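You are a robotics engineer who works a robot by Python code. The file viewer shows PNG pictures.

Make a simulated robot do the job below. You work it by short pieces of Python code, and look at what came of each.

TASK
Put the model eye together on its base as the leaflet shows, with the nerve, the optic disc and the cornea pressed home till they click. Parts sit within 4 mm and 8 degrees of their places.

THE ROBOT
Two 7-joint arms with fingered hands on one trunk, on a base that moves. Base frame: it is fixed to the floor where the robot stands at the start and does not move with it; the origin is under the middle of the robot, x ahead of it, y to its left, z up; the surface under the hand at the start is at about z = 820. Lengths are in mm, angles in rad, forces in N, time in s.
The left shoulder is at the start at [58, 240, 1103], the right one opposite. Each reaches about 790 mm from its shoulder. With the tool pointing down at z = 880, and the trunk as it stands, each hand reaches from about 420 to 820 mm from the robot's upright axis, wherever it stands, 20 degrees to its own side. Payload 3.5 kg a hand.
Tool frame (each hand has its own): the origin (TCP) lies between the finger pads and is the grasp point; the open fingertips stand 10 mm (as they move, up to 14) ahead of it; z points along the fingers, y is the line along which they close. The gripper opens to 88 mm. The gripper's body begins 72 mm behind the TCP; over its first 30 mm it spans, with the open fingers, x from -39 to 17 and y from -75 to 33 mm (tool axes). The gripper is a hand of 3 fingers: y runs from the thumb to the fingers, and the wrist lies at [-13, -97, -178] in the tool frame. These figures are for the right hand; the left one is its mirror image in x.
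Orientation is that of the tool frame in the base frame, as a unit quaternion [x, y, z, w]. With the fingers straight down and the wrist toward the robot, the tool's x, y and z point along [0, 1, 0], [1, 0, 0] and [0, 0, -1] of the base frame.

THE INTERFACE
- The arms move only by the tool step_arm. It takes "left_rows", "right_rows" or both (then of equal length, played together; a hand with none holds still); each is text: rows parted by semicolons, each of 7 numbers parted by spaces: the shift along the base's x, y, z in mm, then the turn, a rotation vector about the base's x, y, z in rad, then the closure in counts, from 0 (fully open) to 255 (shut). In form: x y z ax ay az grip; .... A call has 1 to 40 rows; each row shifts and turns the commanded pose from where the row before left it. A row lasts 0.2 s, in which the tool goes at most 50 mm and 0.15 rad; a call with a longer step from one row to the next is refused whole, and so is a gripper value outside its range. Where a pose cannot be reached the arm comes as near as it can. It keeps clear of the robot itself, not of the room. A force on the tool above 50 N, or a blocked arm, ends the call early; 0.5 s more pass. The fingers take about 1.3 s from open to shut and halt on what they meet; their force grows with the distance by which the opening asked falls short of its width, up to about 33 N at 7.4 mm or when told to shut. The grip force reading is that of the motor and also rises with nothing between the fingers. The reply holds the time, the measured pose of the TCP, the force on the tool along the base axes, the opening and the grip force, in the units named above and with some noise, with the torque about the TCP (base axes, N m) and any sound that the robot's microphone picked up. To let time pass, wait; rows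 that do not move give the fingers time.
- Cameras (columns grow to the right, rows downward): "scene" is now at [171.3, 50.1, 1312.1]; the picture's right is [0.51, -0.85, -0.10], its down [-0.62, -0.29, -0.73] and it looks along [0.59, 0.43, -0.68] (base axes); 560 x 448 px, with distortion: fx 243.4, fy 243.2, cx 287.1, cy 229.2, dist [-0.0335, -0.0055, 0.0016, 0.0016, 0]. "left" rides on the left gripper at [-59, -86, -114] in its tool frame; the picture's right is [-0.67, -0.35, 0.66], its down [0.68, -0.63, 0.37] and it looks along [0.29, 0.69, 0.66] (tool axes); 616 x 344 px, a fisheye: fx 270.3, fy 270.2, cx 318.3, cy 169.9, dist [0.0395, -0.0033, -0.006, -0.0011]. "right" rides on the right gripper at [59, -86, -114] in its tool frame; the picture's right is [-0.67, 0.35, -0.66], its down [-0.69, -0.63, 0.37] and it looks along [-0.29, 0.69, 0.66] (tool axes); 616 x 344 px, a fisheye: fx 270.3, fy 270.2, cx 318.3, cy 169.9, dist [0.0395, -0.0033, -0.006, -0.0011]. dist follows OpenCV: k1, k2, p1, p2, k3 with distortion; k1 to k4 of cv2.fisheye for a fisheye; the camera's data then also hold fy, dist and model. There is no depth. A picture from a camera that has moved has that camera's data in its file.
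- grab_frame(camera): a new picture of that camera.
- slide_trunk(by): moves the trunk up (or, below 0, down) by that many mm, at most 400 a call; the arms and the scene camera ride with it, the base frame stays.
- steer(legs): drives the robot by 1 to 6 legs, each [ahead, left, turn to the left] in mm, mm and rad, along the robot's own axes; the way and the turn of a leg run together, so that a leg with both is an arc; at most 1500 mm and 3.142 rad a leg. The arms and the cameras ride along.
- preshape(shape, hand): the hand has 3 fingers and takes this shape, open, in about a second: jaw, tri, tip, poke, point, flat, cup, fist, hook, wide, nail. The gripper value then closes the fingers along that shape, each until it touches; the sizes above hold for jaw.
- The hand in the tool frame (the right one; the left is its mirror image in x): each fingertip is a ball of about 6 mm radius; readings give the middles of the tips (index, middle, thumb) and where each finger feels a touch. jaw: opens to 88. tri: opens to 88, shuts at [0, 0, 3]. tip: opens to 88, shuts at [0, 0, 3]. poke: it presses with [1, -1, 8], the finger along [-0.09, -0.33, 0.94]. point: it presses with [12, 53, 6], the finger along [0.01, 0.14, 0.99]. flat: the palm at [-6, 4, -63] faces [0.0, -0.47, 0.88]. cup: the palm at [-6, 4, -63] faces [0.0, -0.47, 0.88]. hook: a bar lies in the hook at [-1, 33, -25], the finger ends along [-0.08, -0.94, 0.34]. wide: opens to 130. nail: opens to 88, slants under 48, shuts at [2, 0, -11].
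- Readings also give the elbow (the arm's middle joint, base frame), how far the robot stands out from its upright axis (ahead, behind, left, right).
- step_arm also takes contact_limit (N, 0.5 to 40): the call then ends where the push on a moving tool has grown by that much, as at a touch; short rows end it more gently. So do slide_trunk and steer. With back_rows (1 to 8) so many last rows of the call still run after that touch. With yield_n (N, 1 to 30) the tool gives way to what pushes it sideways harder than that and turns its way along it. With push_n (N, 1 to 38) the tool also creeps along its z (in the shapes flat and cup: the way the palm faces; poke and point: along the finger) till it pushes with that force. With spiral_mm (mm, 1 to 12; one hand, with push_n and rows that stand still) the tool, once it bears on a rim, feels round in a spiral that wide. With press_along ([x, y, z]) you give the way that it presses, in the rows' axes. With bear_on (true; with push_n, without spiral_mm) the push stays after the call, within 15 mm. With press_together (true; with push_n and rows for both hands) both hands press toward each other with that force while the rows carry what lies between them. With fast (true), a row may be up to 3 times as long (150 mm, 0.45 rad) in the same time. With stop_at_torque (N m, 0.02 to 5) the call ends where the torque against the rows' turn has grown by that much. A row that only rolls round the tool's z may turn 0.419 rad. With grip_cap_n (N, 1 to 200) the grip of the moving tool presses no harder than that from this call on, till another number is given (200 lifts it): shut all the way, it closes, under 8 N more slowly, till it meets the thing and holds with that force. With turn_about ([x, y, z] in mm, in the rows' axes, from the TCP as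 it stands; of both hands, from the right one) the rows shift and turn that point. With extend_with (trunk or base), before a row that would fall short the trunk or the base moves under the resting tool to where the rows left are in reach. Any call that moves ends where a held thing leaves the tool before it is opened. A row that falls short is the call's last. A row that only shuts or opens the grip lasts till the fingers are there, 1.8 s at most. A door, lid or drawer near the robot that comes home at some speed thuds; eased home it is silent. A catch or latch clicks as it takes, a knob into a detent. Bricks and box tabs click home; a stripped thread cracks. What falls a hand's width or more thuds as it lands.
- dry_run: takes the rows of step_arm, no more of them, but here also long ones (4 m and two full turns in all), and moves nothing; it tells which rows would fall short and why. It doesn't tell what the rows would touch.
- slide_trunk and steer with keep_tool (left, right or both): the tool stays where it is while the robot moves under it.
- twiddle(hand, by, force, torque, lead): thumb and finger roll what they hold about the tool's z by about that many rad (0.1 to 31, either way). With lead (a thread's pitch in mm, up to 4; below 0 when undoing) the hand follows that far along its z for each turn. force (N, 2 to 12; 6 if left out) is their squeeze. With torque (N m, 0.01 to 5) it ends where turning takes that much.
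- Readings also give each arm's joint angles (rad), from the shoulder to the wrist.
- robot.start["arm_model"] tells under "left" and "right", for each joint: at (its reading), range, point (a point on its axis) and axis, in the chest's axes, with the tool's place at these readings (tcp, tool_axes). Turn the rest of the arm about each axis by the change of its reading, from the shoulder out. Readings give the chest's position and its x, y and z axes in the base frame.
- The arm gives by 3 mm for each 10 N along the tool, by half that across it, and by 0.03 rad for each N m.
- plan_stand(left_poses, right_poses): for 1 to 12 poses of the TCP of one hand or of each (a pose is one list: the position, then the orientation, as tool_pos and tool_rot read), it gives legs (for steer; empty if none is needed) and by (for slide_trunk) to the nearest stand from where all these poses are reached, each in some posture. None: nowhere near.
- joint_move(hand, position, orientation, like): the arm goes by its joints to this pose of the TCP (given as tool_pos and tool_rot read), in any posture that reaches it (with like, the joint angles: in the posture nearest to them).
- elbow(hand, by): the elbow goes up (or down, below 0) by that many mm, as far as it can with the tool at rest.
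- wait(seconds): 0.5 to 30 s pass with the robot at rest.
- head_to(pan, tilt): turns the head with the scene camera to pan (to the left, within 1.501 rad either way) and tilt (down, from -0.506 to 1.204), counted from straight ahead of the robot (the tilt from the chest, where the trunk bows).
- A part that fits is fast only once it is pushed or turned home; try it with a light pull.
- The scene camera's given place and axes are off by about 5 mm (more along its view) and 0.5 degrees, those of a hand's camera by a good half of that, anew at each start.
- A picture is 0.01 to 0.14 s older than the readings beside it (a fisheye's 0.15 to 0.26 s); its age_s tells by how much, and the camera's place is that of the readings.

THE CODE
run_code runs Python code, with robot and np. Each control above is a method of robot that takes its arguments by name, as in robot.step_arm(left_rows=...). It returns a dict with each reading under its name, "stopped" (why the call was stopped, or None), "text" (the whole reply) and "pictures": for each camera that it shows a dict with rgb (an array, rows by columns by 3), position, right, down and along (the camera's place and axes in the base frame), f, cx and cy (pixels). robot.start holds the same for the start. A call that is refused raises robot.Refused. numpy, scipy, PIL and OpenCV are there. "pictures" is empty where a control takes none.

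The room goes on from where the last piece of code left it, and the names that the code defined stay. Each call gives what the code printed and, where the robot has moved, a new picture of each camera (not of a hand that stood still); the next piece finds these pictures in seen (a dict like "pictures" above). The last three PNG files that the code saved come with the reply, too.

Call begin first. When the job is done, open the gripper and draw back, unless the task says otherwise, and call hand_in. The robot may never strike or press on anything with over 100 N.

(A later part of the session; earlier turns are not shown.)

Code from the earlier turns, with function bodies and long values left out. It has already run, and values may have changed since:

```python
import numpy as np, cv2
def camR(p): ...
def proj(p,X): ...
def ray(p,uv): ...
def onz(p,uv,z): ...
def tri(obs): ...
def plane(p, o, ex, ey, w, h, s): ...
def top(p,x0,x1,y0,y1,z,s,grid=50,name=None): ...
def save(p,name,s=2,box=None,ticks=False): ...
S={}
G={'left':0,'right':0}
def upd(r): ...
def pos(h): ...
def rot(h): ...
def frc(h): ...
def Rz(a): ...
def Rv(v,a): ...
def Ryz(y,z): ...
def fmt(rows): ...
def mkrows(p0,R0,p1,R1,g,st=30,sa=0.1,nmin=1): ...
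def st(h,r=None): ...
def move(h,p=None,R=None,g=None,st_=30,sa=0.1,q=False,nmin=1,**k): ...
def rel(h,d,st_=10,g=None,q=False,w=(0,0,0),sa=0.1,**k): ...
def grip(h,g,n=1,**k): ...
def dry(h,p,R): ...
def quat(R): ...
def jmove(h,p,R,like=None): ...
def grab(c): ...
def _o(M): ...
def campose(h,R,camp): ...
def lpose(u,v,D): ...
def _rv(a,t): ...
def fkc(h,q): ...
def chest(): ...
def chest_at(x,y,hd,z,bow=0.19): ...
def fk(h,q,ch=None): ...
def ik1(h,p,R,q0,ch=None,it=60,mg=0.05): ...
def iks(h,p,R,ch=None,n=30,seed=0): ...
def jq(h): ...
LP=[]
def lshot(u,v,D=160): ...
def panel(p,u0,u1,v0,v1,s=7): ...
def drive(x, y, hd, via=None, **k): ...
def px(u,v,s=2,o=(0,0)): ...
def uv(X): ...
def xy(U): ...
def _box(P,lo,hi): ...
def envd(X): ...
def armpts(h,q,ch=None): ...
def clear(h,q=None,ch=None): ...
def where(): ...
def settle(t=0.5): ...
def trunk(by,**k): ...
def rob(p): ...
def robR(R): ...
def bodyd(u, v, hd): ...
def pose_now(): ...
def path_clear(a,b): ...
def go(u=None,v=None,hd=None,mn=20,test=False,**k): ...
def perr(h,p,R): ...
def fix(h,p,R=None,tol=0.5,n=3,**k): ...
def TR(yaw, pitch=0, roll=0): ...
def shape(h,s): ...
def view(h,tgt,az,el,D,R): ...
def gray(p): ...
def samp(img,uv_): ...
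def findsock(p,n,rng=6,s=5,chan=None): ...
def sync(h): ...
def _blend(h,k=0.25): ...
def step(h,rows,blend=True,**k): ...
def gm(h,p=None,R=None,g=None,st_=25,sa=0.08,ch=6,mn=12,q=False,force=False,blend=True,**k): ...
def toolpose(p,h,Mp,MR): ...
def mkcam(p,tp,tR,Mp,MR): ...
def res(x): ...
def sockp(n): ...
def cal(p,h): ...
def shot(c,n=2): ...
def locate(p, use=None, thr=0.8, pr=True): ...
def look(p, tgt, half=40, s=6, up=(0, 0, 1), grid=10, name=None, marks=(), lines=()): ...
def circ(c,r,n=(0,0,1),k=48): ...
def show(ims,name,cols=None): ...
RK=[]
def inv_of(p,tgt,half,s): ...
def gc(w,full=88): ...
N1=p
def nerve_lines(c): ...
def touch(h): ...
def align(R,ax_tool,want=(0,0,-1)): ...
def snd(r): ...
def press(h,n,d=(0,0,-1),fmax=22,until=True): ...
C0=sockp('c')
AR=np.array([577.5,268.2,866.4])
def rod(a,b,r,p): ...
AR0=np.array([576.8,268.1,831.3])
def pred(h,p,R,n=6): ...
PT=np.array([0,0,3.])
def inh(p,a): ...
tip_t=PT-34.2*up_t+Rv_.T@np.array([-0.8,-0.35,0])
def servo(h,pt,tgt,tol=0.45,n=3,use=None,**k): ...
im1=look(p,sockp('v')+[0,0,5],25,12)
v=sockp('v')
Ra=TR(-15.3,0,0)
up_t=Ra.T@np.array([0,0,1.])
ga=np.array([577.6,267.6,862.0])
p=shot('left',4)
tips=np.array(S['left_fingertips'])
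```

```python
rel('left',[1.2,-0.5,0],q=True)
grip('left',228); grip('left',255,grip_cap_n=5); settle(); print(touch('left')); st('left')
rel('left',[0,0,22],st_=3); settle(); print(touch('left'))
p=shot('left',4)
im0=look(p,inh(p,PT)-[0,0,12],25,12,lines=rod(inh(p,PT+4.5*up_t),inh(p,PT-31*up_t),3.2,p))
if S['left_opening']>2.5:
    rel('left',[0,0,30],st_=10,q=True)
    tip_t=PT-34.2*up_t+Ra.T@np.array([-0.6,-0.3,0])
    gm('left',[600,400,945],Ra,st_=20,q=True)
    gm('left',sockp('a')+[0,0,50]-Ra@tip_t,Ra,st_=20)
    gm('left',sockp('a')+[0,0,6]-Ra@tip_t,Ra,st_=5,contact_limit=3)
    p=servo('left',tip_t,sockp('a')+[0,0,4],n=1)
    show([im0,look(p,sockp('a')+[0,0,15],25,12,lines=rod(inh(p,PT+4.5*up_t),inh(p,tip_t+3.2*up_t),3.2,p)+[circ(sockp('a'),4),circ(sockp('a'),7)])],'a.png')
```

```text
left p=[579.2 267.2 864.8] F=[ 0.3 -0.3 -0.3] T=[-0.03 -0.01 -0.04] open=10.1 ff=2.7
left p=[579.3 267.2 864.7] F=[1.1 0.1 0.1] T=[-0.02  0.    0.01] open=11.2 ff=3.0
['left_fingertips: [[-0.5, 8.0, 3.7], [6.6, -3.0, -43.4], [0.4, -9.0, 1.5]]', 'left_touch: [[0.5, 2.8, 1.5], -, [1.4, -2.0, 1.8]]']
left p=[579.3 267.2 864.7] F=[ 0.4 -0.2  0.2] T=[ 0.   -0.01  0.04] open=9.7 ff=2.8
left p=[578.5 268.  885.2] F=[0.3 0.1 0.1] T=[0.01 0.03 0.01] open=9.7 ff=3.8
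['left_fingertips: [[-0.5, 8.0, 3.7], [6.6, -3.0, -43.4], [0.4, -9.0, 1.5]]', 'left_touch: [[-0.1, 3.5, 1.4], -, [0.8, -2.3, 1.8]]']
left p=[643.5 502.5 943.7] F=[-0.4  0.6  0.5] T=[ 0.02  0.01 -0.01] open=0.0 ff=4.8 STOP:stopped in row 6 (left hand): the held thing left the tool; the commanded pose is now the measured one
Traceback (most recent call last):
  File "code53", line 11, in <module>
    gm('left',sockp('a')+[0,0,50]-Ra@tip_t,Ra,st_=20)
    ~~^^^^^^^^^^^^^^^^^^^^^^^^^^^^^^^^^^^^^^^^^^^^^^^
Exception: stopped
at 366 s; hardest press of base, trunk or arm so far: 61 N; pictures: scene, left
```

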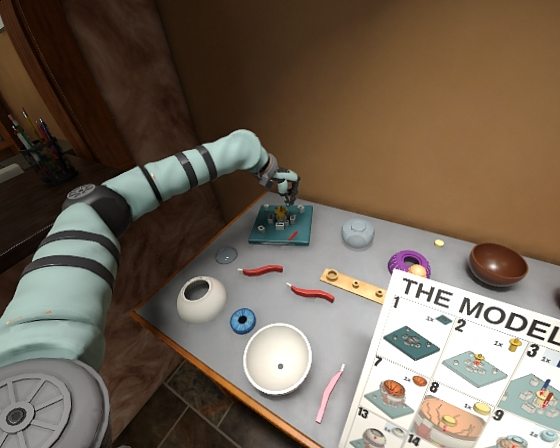

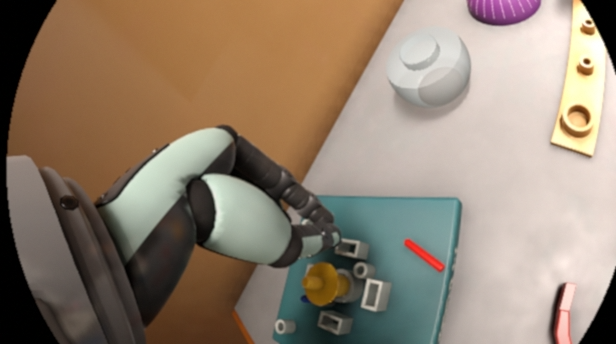

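```python
print(S['text'][-400:])
grip('left',gc(30)); 
p=locate(shot('left',4)); D1=p
show([im0,top(p,560,660,440,540,845,6,grid=10)],'a.png')
```

```text
y, heading: [64.9, 68.6, 0.169]
stands out: [682.0, 248.0, 530.0, 484.0]
chest position: [94.6, 73.2, 1111.6]
chest axes: [[0.9688, 0.1637, -0.1861], [-0.1668, 0.986, -0.0006], [0.1834, 0.0316, 0.9825]]
head pan, tilt: [0.501, 0.55]
hardest press of base, trunk or arm so far: 61 N
stops so far: 1
stopped in row 6 (left hand): the held thing left the tool; the commanded pose is now the measured one
left p=[643.5 502.4 943.8] F=[-0.9 -0.6 -0.5] T=[ 0.03 -0.01  0.01] open=27.5 ff=0.0
locate ['a', 'm180', 'g'] shift [-0.76  0.6   0.29] [ 0.07  0.   -0.03] rms px 0.16
at 368 s; hardest press of base, trunk or arm so far: 61 N; pictures: scene, left, a.png
```

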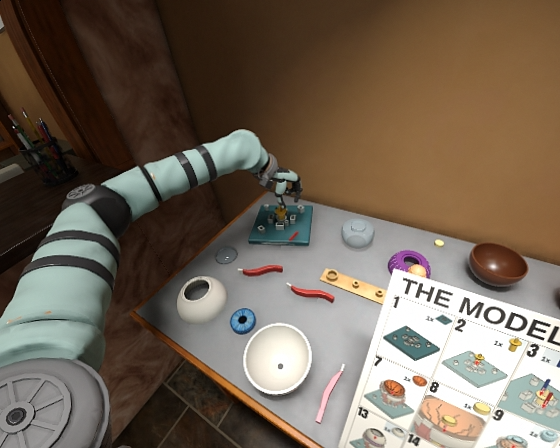

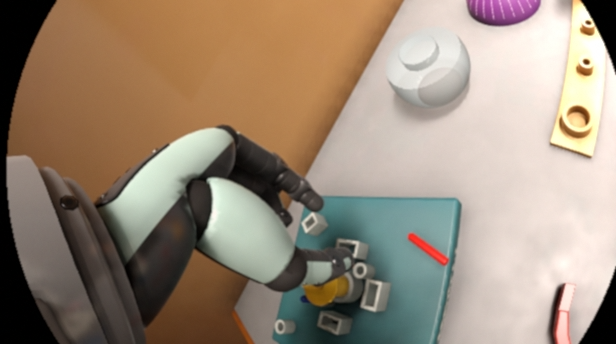

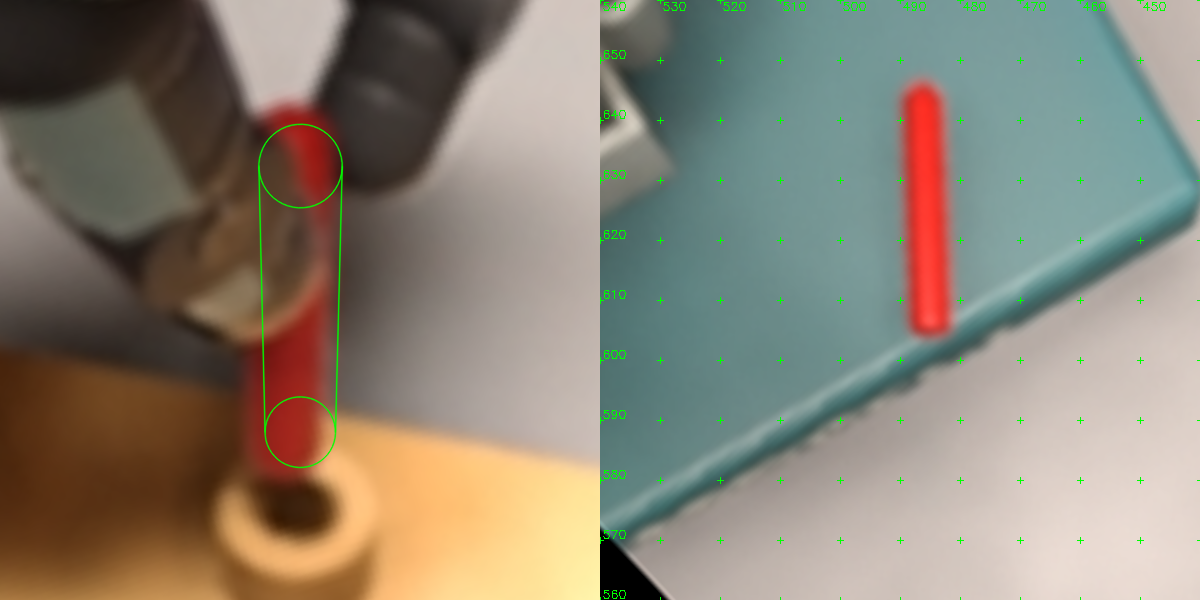

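```python
def redrod(p,z,x0,x1,y0,y1,s=6):
    im=top(p,x0,x1,y0,y1,z,s,grid=0).astype(float); m=(im[...,0]-0.5*(im[...,1]+im[...,2])>70).astype(np.uint8)
    n,lab,stt,_=cv2.connectedComponentsWithStats(m); k=1+np.argmax(stt[1:,4]); v,u=np.nonzero(lab==k)
    P=np.stack([x1-v/s,y1-u/s],1); c=P.mean(0); d=np.linalg.svd(P-c,full_matrices=False)[2][0]; d*=np.sign(d[0]); t=(P-c)@d
    return c+d*(t.min()+t.max())/2,np.degrees(np.arctan2(d[1],d[0])),t.max()-t.min()
print(S['time'],redrod(D1,845.2,580,680,440,520))
for i in range(3):
    p=locate(shot('left',1),pr=False); print(S['time'],redrod(p,845.2,580,680,440,520))
```

```text
368.2 (array([625.15, 485.56]), np.float64(2.1257171575194045), np.float64(42.0947383580943))
368.7 (array([625.16, 485.54]), np.float64(2.106630721834465), np.float64(42.07576566443869))
369.2 (array([625.16, 485.58]), np.float64(2.1040596021351585), np.float64(42.06958875927042))
369.8 (array([625.16, 485.59]), np.float64(2.0676043903173795), np.float64(42.06886580949333))
at 370 s; hardest press of base, trunk or arm so far: 61 N; pictures: scene
```

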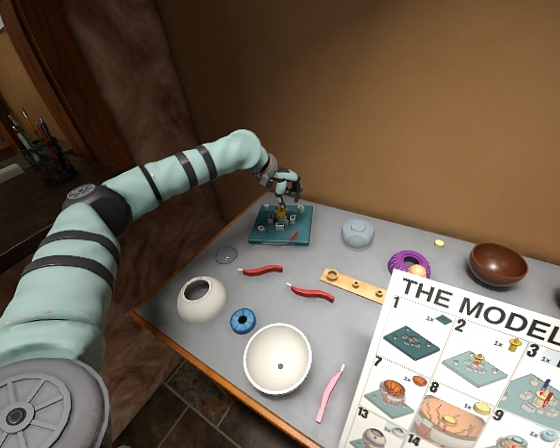

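```python
e1=np.array([np.cos(np.radians(29.72)),np.sin(np.radians(29.72)),0]); e2=np.array([-e1[1],e1[0],0]); Z=np.array([0,0,1.]); ZB=842.0
def dirv(az,el=0): return np.array([np.cos(np.radians(az))*np.cos(np.radians(el)),np.sin(np.radians(az))*np.cos(np.radians(el)),np.sin(np.radians(el))])
def chain(h,poses):
    rows=[];p0,R0=pos(h),rot(h)
    for p,R in poses: rows+=mkrows(p0,R0,p,R,G[h],100,0.25); p0,R0=np.array(p,float),R
    t=robot.dry_run(**{h+'_rows':fmt(rows)})['text'].split('\n')[0]; return len(rows),t
pk=np.array([625.2,485.6,ZB]); lay=C0*[1,1,0]-83*e1-55*e2+Z*ZB
print(chain('left',[(pk+60*Z,TR(30)),(pk+60*Z,TR(92)),(pk,TR(92)),(pk+30*Z,TR(92)),(pk+30*Z,TR(15)),(lay+30*Z,TR(-60.3)),(lay,TR(-60.3))]))
R2=Ryz(e2,dirv(29.7,-40)); R3=Ryz(dirv(-15.3),dirv(74.7,-50))
print(chain('left',[(pk+60*Z,TR(30)),(lay+60*Z,R2),(lay-13*e1,R2),(lay+80*Z,R2),(sockp('a')+60*Z,R3),(sockp('a')+20*Z,R3)]))
for p_,R_ in[(pk,TR(92)),(lay,TR(-60.3)),(lay-13*e1,R2),(sockp('a')+20*Z,R3)]:
    for m,q,e in iks('left',p_,R_,n=15)[:2]: print(round(m,2),q,clear('left',q))
```

```text
(24, 'every row is in reach')
(25, 'every row is in reach')
0.39 [ 1.08 -0.01  0.48  1.19 -0.16 -2.16  1.86] {'ledge': 325, 'lwall': 554, 'bwall': 122, 'leaf': 84, 'table': 43}
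0.24 [ 1.15 -0.12  0.7   1.19  1.37  1.99 -2.76] {'ledge': 326, 'lwall': 554, 'bwall': 122, 'leaf': 52, 'table': 55}
0.65 [ 1.08  0.95 -0.68  1.03  2.21 -1.51 -0.68] {'ledge': 130, 'lwall': 380, 'bwall': 179, 'leaf': 254, 'table': 90}
0.52 [ 1.64  0.12  1.94  1.04 -0.16 -2.15 -1.34] {'ledge': 200, 'lwall': 419, 'bwall': 178, 'leaf': 94, 'table': 90}
0.66 [ 1.53  0.85 -1.73  1.61  1.52 -2.2  -2.03] {'ledge': 192, 'lwall': 441, 'bwall': 212, 'leaf': 152, 'table': 43}
0.45 [ 1.32  0.85 -1.42  1.61  1.44 -2.41 -2.06] {'ledge': 175, 'lwall': 425, 'bwall': 212, 'leaf': 153, 'table': 43}
0.4 [ 0.9  -0.01  0.59  1.55  0.18 -1.46 -0.66] {'ledge': 268, 'lwall': 504, 'bwall': 193, 'leaf': 102, 'table': 3}
0.37 [0.9  0.01 0.58 1.55 2.49 1.47 1.65] {'ledge': 268, 'lwall': 504, 'bwall': 193, 'leaf': 105, 'table': 2}
at 370 s; hardest press of base, trunk or arm so far: 61 N; pictures: scene
```

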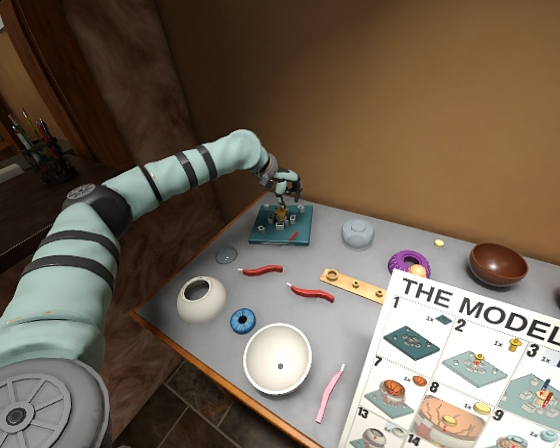

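```python
OBJ={'sclera1':([332,300],62,885),'sclera2':([335,540],60,880),'vit':([720,332],42,885),'cil':([699,184],50,858),'gland':([591,159],17,955),'eye':([662.7,559.3],20,903)}
_envd0=envd
def envd(X):
    d=_envd0(X)
    for k,(c,r,zt) in OBJ.items():
        d[k]=np.hypot(np.maximum(0,np.linalg.norm(X[:,:2]-c,axis=1)-r),np.maximum(0,X[:,2]-zt))
    return d
shape('left','nail'); grip('left',gc(17),grip_cap_n=200); settle(); print(touch('left'))
NP=np.array([-1.4,-0.3,-10.5])
gm('left',pk+[0,-10,80],TR(30),st_=20)
Rk=TR(92.1)
gm('left',pk+[0,0,70],Rk)
gm('left',pk+22*Z-Rk@NP,Rk,st_=8)
p=locate(shot('left',4)); rr=redrod(p,845.2,580,680,440,520); print(rr,inh(p,NP))
look(p,pk+5*Z,35,10,name='a.png',marks=[inh(p,NP),inh(p,NP)*[1,1,0]+845.2*Z]);
```

```text
nail 83.2 [[0.6, 50.2, 2.7], [7.5, -2.9, -40.1], [-0.4, -49.8, 1.0]]
left p=[643.4 501.7 945.2] F=[ 0.1  0.4 -0.3] T=[0.01 0.03 0.  ] open=17.7 ff=0.2
['left_fingertips: [[-2.3, 15.6, -10.9], [7.5, -2.9, -40.1], [-2.2, -14.8, -12.3]]']
err 1.8 mm 0.2 deg q [ 1.46  1.24 -1.26  1.67  1.42 -1.42  1.66] clr ('ledge', 114) left p=[625.6 474.7 923.5] F=[0.3 0.1 0.1] T=[0.   0.01 0.02] open=18.3 ff=0.0
err 2.5 mm 0.1 deg q [ 1.67  0.94 -1.52  1.28  1.92 -2.12  2.85] clr ('bwall', 123) left p=[624.9 484.9 914.4] F=[ 0.2 -0.6 -0.2] T=[-0.01 -0.03  0.  ] open=18.4 ff=0.2
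err 1.9 mm 0.2 deg q [ 1.57  0.89 -1.53  1.25  1.8  -2.01  2.84] clr ('vit', 66) left p=[623.1 484.9 855. ] F=[ 0.2 -0.4 -0.1] T=[-0.01  0.04 -0.02] open=18.4 ff=0.1
locate ['a', 'm0', 'm270', 'p1'] shift [ 0.16 -0.44  0.13] [ 0.    0.04 -0.06] rms px 0.13
(array([626.43, 486.62]), np.float64(1.3600243299263188), np.float64(13.488285397111344)) [624.2  483.95 865.53]
at 383 s; hardest press of base, trunk or arm so far: 61 N; pictures: scene, left, a.png
```

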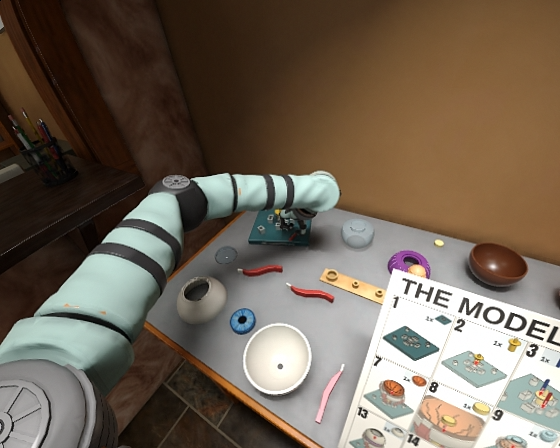

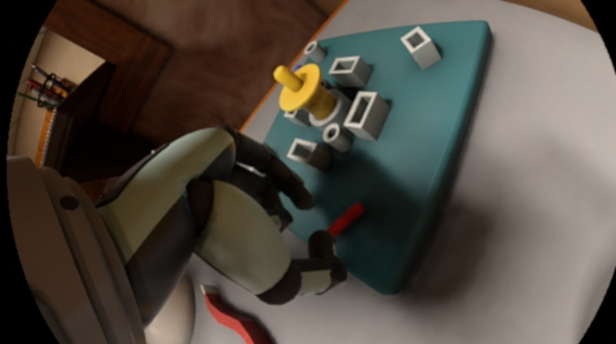

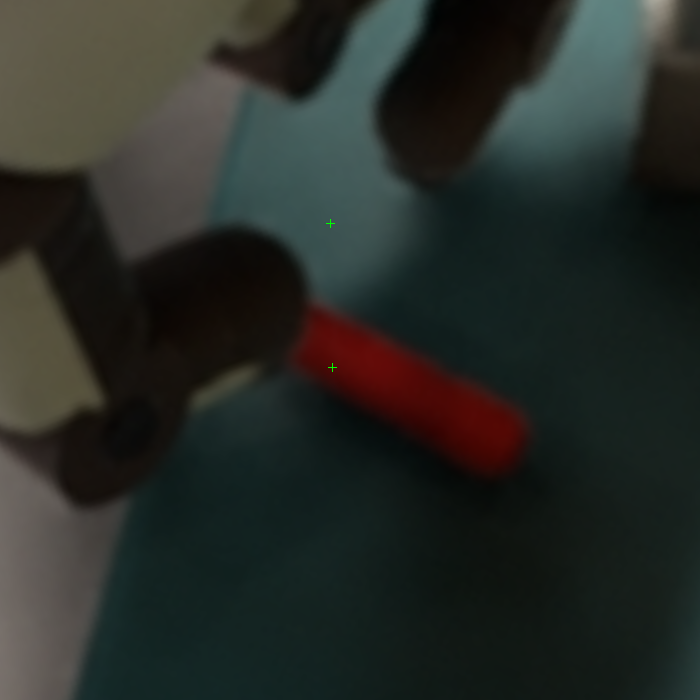

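```python
def enh(im,g=0.6):
    a=im.astype(float); a=(a/np.percentile(a,99.5)).clip(0,1)**g; return (a*255).astype(np.uint8)
rc=np.array([625.2,485.6,845.2]); rd=dirv(2.1)
ims=[]
for q in(D1,p):
    ims.append(enh(look(q,rc,28,12,up=rd)))
    ims.append(enh(look(q,rc,28,12,up=rd,lines=[circ(rc+rd*17.8,3.2,rc-q['position']),circ(rc-rd*20.8,3.2,rd)])))
show(ims,'a.png',2)
```

```text
at 383 s; hardest press of base, trunk or arm so far: 61 N; pictures: a.png
```

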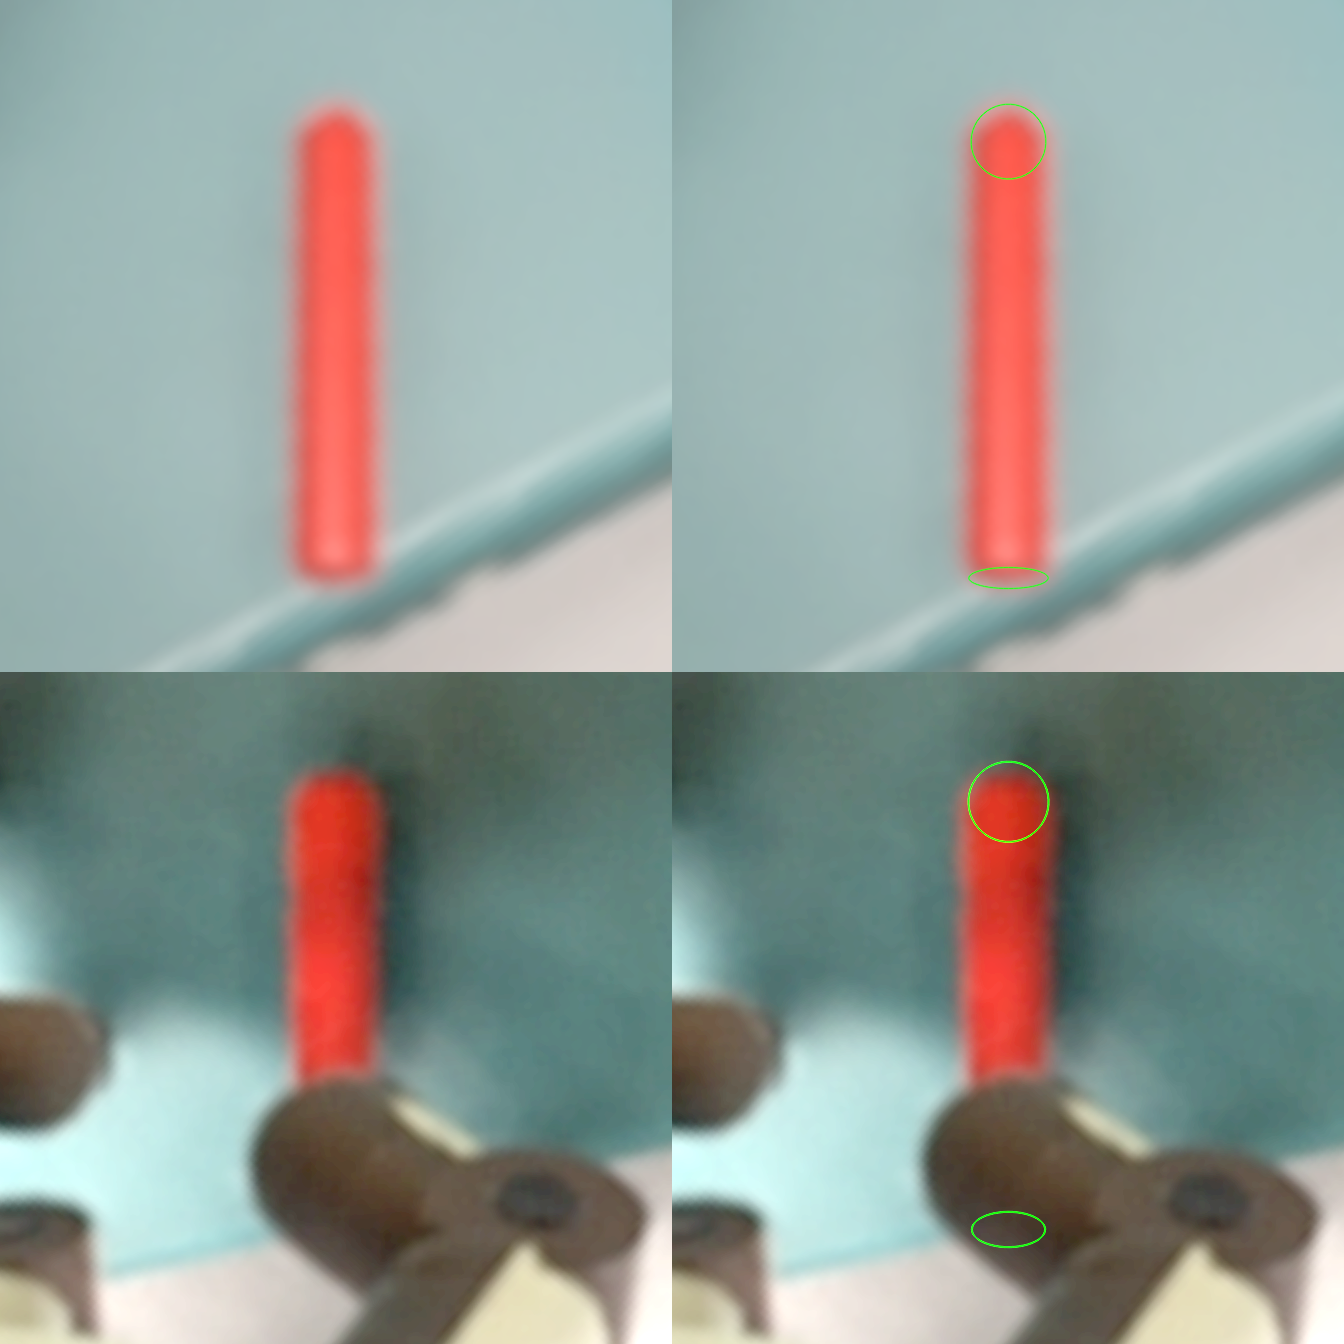

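```python
gm('left',pk+[0,0,35],Rk,st_=8,q=True)
gm('left',[565,492,870],Rk,st_=10,q=True)
gm('left',[565,492,846],Rk,st_=6,contact_limit=4)
p=locate(shot('left',6)); print(p['position']-rc)
im=look(p,rc,(26,8),28,up=Z)
a=im.astype(float); red=(a[...,0]-a[...,1]); red=((red-red.min())/(red.max()-red.min())*255).astype(np.uint8)
show([enh(im),np.dstack([red]*3),np.dstack([red[:,::-1]]*3)],'a.png',1)
```

```text
err 1.4 mm 0.3 deg q [ 1.55  1.06 -1.58  1.57  1.81 -2.02  3.01] clr ('vit', 79) left p=[564.6 492.4 847.3] F=[-0.2  0.4  0. ] T=[ 0.02 -0.01  0.  ] open=18.4 ff=0.0
locate ['a', 'm180', 'm270', 'p2'] shift [ 0.7  -0.19  0.26] [ 0.03  0.04 -0.05] rms px 0.10
[  4.03 -74.4  114.3 ]
at 388 s; hardest press of base, trunk or arm so far: 61 N; pictures: scene, left, a.png
```

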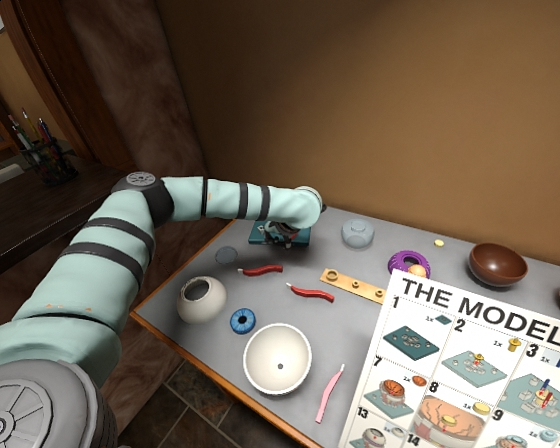

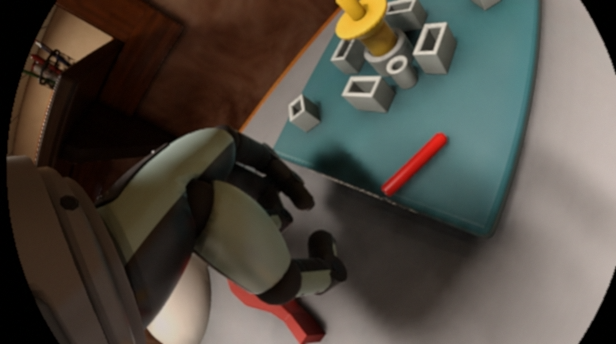

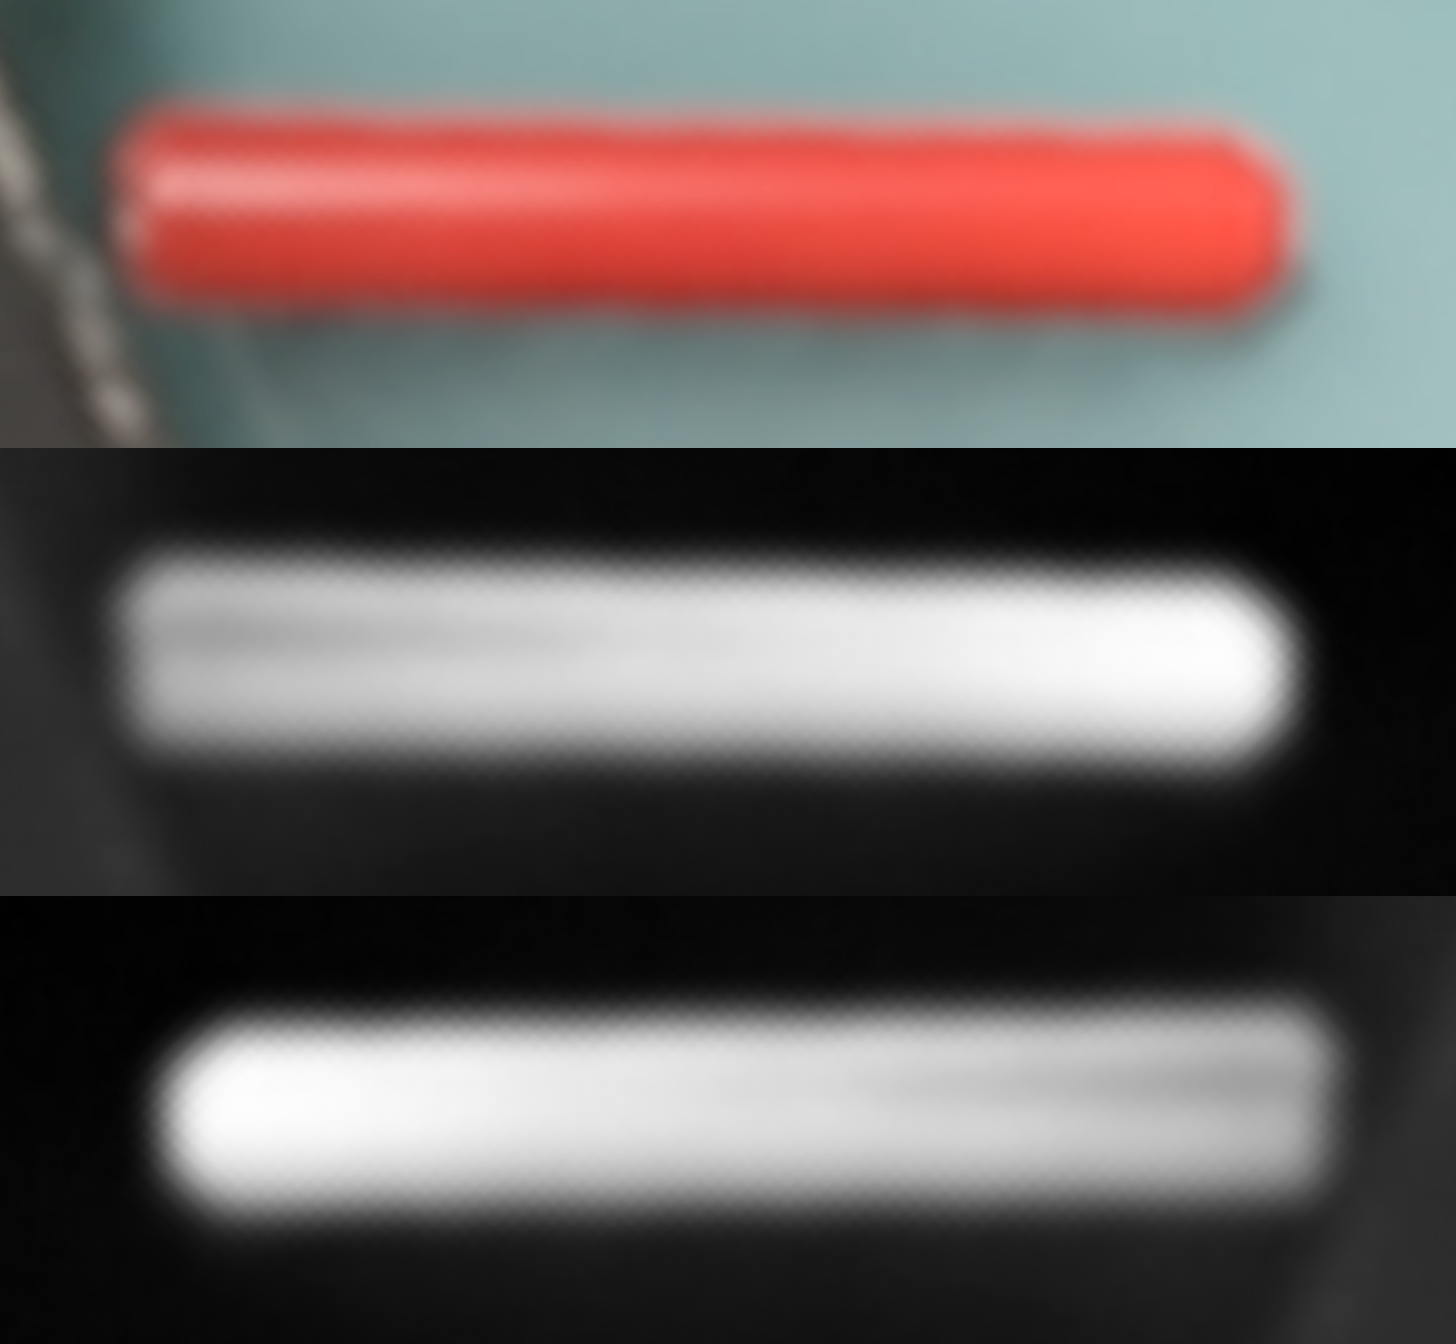

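```python
def redm(im,ch=0):
    a=im.astype(float); red=(a[...,ch]-a[...,1]); red=((red-red.min())/(red.max()-red.min())*255).astype(np.uint8); return np.dstack([red]*3)
ims=[look(q,AR,8,28) for q in(RK[0],RK[1],N1)]
for q in(RK[0],RK[1],N1): d=AR-q['position']; print(np.degrees(np.arcsin(-d[2]/np.linalg.norm(d))),np.linalg.norm(d))
show(ims+[redm(i) for i in ims],'a.png',3)
lp=[x for x in LP if x[0]==207 and x[1]==80][0][2]
show([panel(lp,162,200,33,53,24),panel(lp,160,184,62,90,24)],'b.png')
```

```text
47.02281883749862 187.4117431641196
38.71399321789292 199.6374735885959
64.63110800378486 172.26789585101304
at 388 s; hardest press of base, trunk or arm so far: 61 N; pictures: a.png, b.png
```

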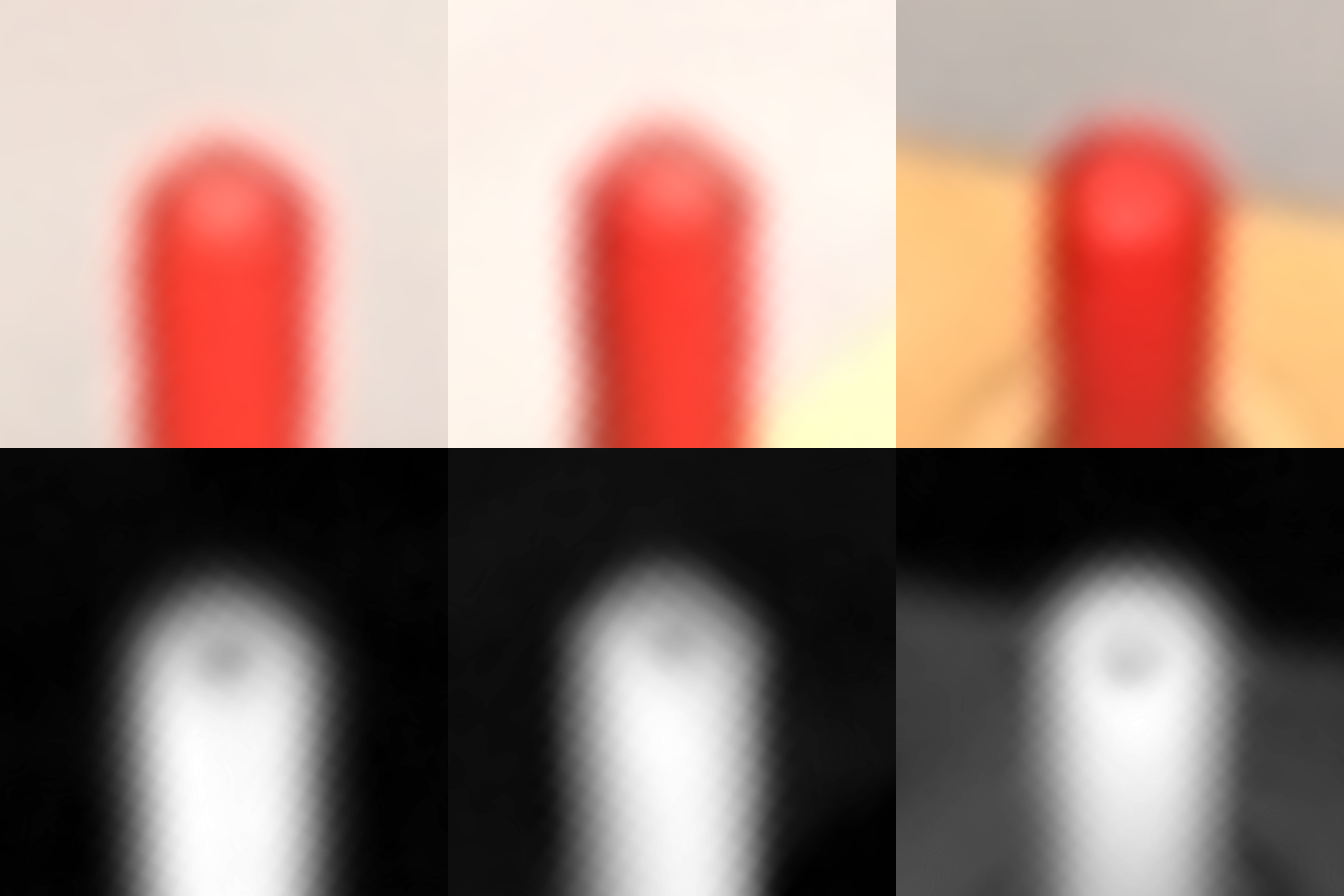

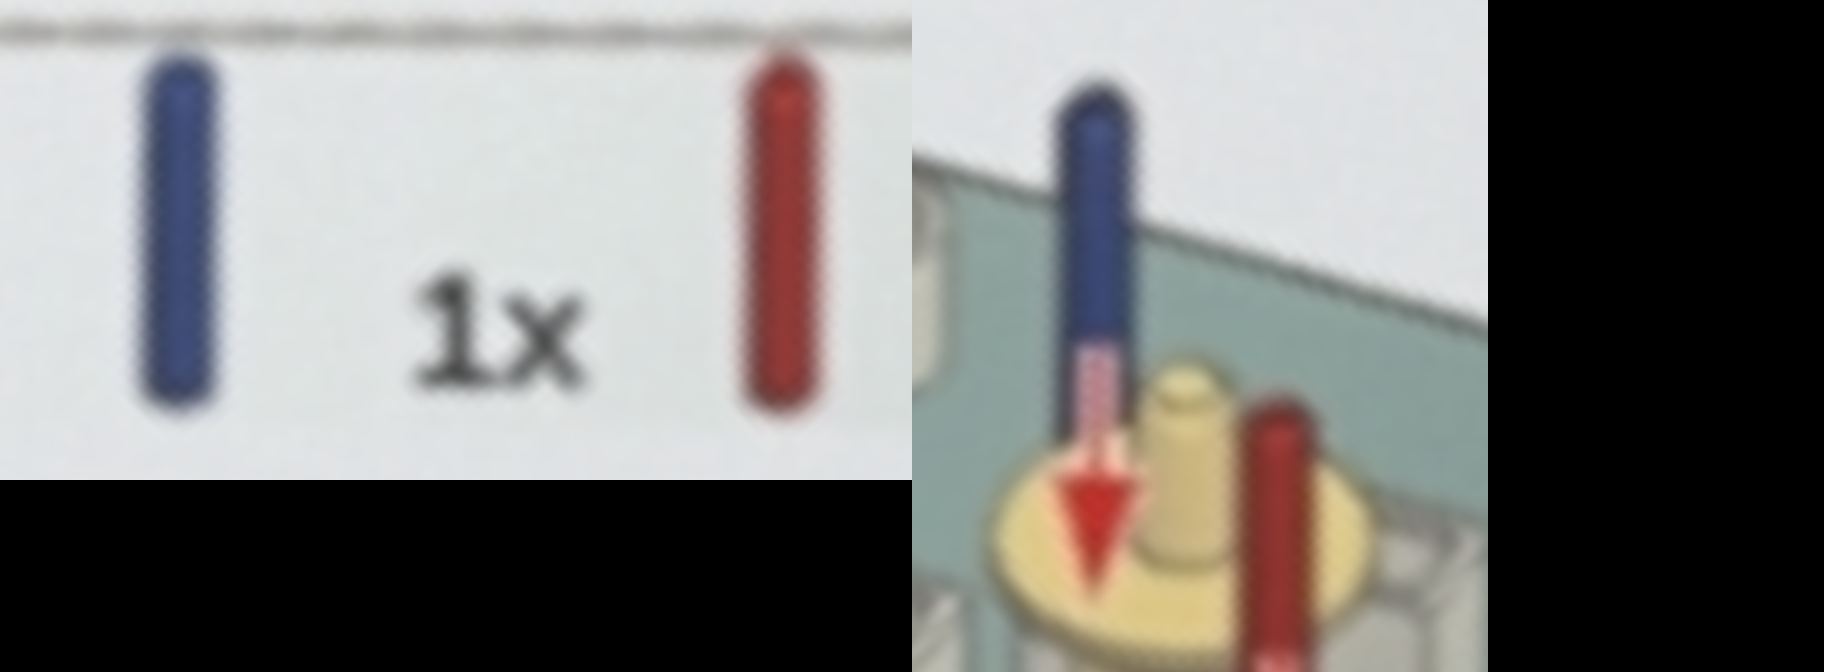

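```python
gm('left',[565,492,872],Rk,st_=8,q=True)
gm('left',pk+[0,0,28],Rk,st_=10,q=True)
NP=np.array([-1.8,0,-11.])
gm('left',pk+14*Z-Rk@NP,Rk,st_=5,q=True)
p=servo('left',NP,pk+11*Z,n=2)
r=rel('left',[0,0,-10],st_=1,contact_limit=2.5)
p=locate(shot('left',2)); print(inh(p,NP)-pk); im1=enh(look(p,rc,28,12,up=rd))
r=grip('left',255,n=3,grip_cap_n=5,push_n=3); settle(); st('left'); print(touch('left'))
p=locate(shot('left',2)); im2=enh(look(p,rc,28,12,up=rd))
show([im1,im2],'a.png')
```

```text
servo off [-0.52 -0.95  3.66]
servo off [ 0.15  0.14 -0.13]
left p=[624.  487.6 835.2] F=[0.5 0.6 2.4] T=[ 0.01 -0.03  0.  ] open=17.1 ff=0.1 STOP:stopped in row 9 (left hand): the force on the tool changed by as much as was asked; the commanded pose now lies on the row's line, as far along as the tool got
locate ['a', 'm0', 'm270', 'p1'] shift [ 0.74 -0.36  0.01] [ 0.    0.03 -0.04] rms px 0.09
[0.99 0.64 5.17]
left p=[626.  487.6 836.2] F=[0.4 0.8 4.4] T=[ 0.03  0.02 -0.02] open=3.4 ff=4.6
left p=[626.  487.6 836.3] F=[1.1 0.  3.4] T=[-0.01 -0.01  0.01] open=3.2 ff=5.0
['left_fingertips: [[-2.7, 4.9, -11.0], [6.7, -1.8, -48.9], [-2.5, -9.1, -12.1]]', 'left_touch: [[-3.9, 3.9, -7.3], -, [-2.7, -4.8, -9.9]]']
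locate ['a', 'm0', 'm180', 'm270', 'p1'] shift [-0.39 -0.66 -0.29] [-0.    0.03 -0.03] rms px 0.07
at 400 s; hardest press of base, trunk or arm so far: 61 N; pictures: scene, left, a.png
```

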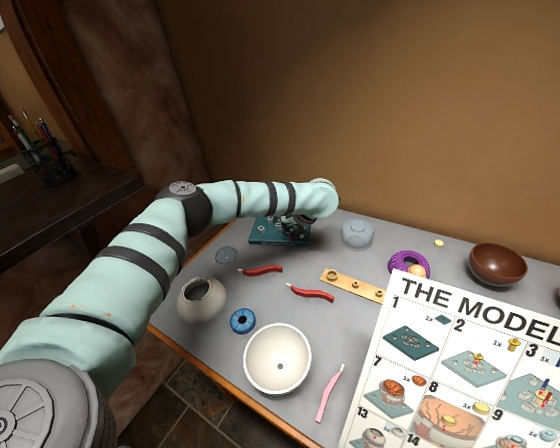

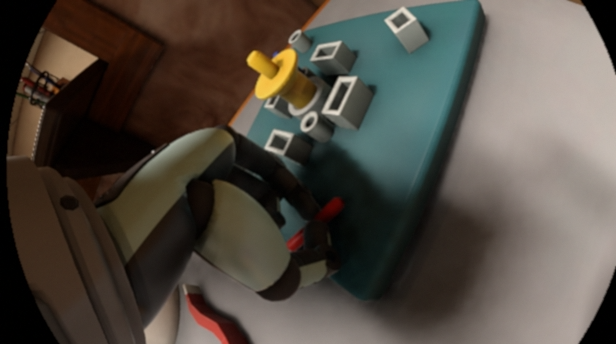

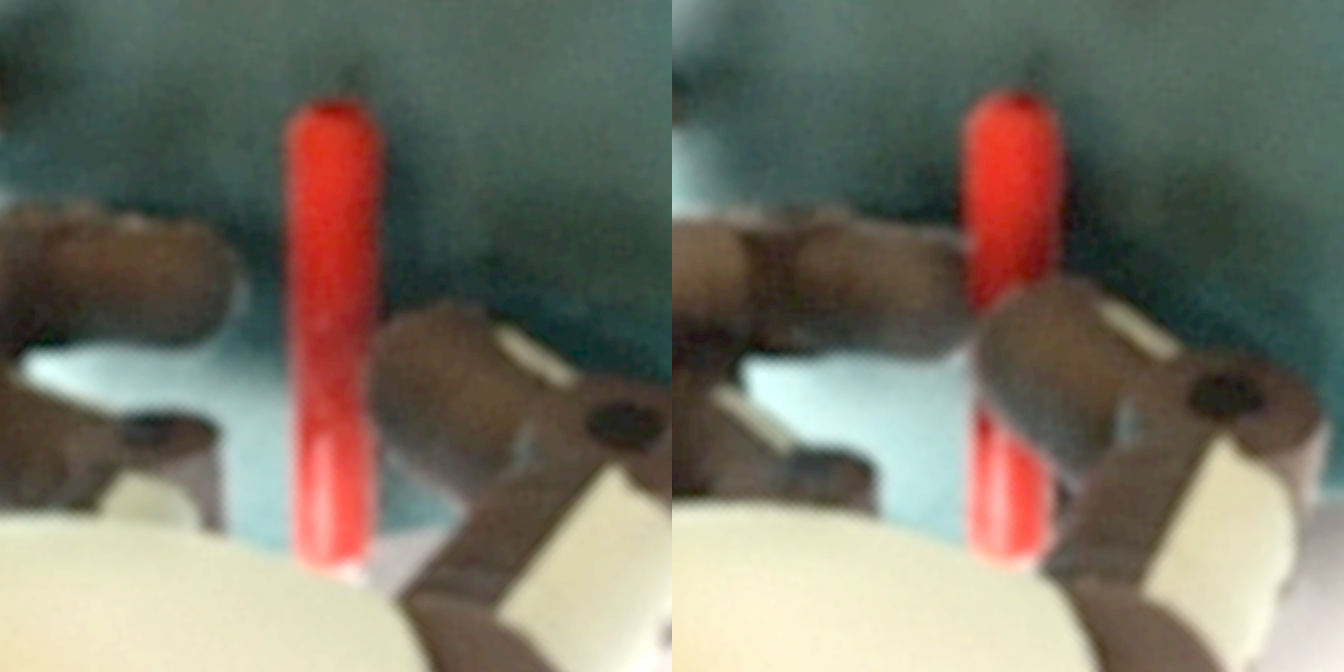

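```python
p=locate(shot('left',1),pr=False); rc_t=p['tR'].T@(rc+[0.3,-0.3,0]-p['tp']); print(rc_t)
rel('left',[0,0,4]); sync('left'); rel('left',[0,0,6]); print(touch('left'))
Rl2=TR(-60.3); lay=C0*[1,1,0]-82*e1-55*e2+Z*845.2
if S['left_opening']>1.5:
    mid=(rc+lay)/2+9*Z
    for yaw,c_ in[(55,rc*.75+lay*.25),(15,(rc+lay)/2),(-25,lay),(-60.3,lay)]:
        gm('left',c_+8*Z-TR(yaw)@rc_t,TR(yaw),sa=0.1,ch=10)
    p=locate(shot('left',2)); print(inh(p,rc_t)-lay)
    top(p,580,660,430,510,853,8,grid=10,name='a.png')
```

```text
[-0.78 -0.99 -9.76]
left p=[625.9 486.5 838.9] F=[ 0.4  0.7 -0.5] T=[ 0.01 -0.01 -0.01] open=2.9 ff=5.4
left p=[623.6 486.5 843.8] F=[ 0.5  0.2 -0.7] T=[-0.01  0.04  0.  ] open=2.9 ff=5.3
['left_fingertips: [[-2.7, 4.9, -11.0], [6.7, -1.8, -48.9], [-2.5, -9.1, -12.1]]', 'left_touch: [[-2.0, 0.7, -8.7], -, [-1.8, -5.1, -10.4]]']
err 2.1 mm 0.1 deg q [ 1.45  1.08 -1.44  1.54  1.37 -1.58  2.22] clr ('vit', 76) left p=[621.7 483.1 842.3] F=[-0.2  0.1 -0.1] T=[ 0.   -0.03  0.02] open=1.7 ff=5.0
err 1.8 mm 0.6 deg q [ 1.36  1.25 -1.4   1.62  1.24 -0.99  1.35] clr ('eye', 73) left p=[621.1 478.7 843. ] F=[ 0.8 -0.1 -0.4] T=[-0.02  0.01 -0.02] open=1.2 ff=5.2
big joint change [ 1.36  1.25 -1.4   1.62  1.24 -0.99  1.35] [ 1.27  1.24 -1.27  1.44  1.92 -0.77 -0.01]
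err 2.6 mm 0.3 deg q [ 1.27  1.24 -1.27  1.44  1.92 -0.77 -0.01] clr ('eye', 55) left p=[620.1 472.  841. ] F=[-0.4  0.  -0.4] T=[0.   0.03 0.  ] open=1.1 ff=4.9
left p=[619.6 471.3 843. ] F=[ 0.8 -0.5 -0.4] T=[ 0.01 -0.01  0.04] open=0.0 ff=5.2 STOP:stopped in row 8 (left hand): the held thing left the tool; the commanded pose is now the measured one
Traceback (most recent call last):
  File "code62", line 8, in <module>
    gm('left',c_+8*Z-TR(yaw)@rc_t,TR(yaw),sa=0.1,ch=10)
    ~~^^^^^^^^^^^^^^^^^^^^^^^^^^^^^^^^^^^^^^^^^^^^^^^^^
Exception: stopped
at 410 s; hardest press of base, trunk or arm so far: 61 N; pictures: scene, left
```

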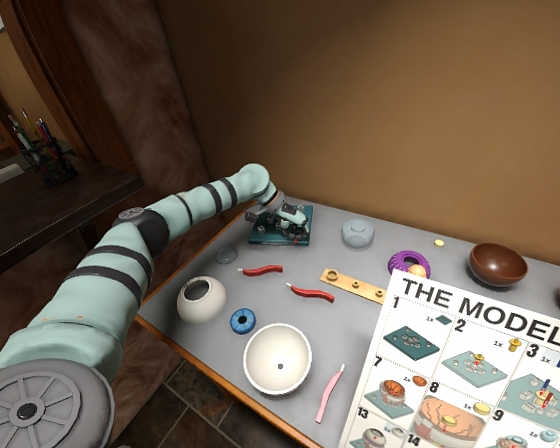

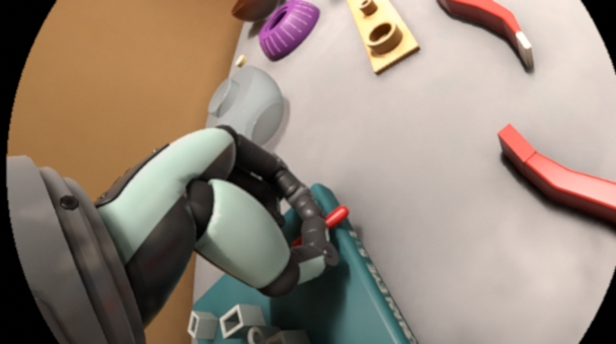

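```python
p=locate(shot('left',2)); im1=top(p,580,660,430,510,845.2,8,grid=10)
rel('left',[0,0,30],st_=5); grip('left',gc(30))
rel('left',[25,25,10],st_=10)
p=locate(shot('left',4)); print(redrod(p,845.2,580,680,420,520))
show([im1,top(p,580,660,430,510,845.2,8,grid=10)],'a.png')
```

```text
locate: none
left p=[619.9 470.6 874.4] F=[-0.7 -0.1 -0.1] T=[-0.01 -0.01  0.01] open=0.0 ff=5.0
left p=[620.  470.4 874.2] F=[ 0.6 -0.4 -0.4] T=[0.04 0.   0.02] open=28.6 ff=0.0
left p=[643.4 496.2 884.9] F=[ 0.2 -0.3 -0.3] T=[ 0.   -0.03  0.  ] open=29.0 ff=0.1
locate ['m180'] shift [-0.34 -0.13 -0.21] [-0.    0.    0.01] rms px 0.02
(array([622.21, 472.16]), np.float64(24.309070204647544), np.float64(42.363894428672026))
at 415 s; hardest press of base, trunk or arm so far: 61 N; pictures: scene, left, a.png
```

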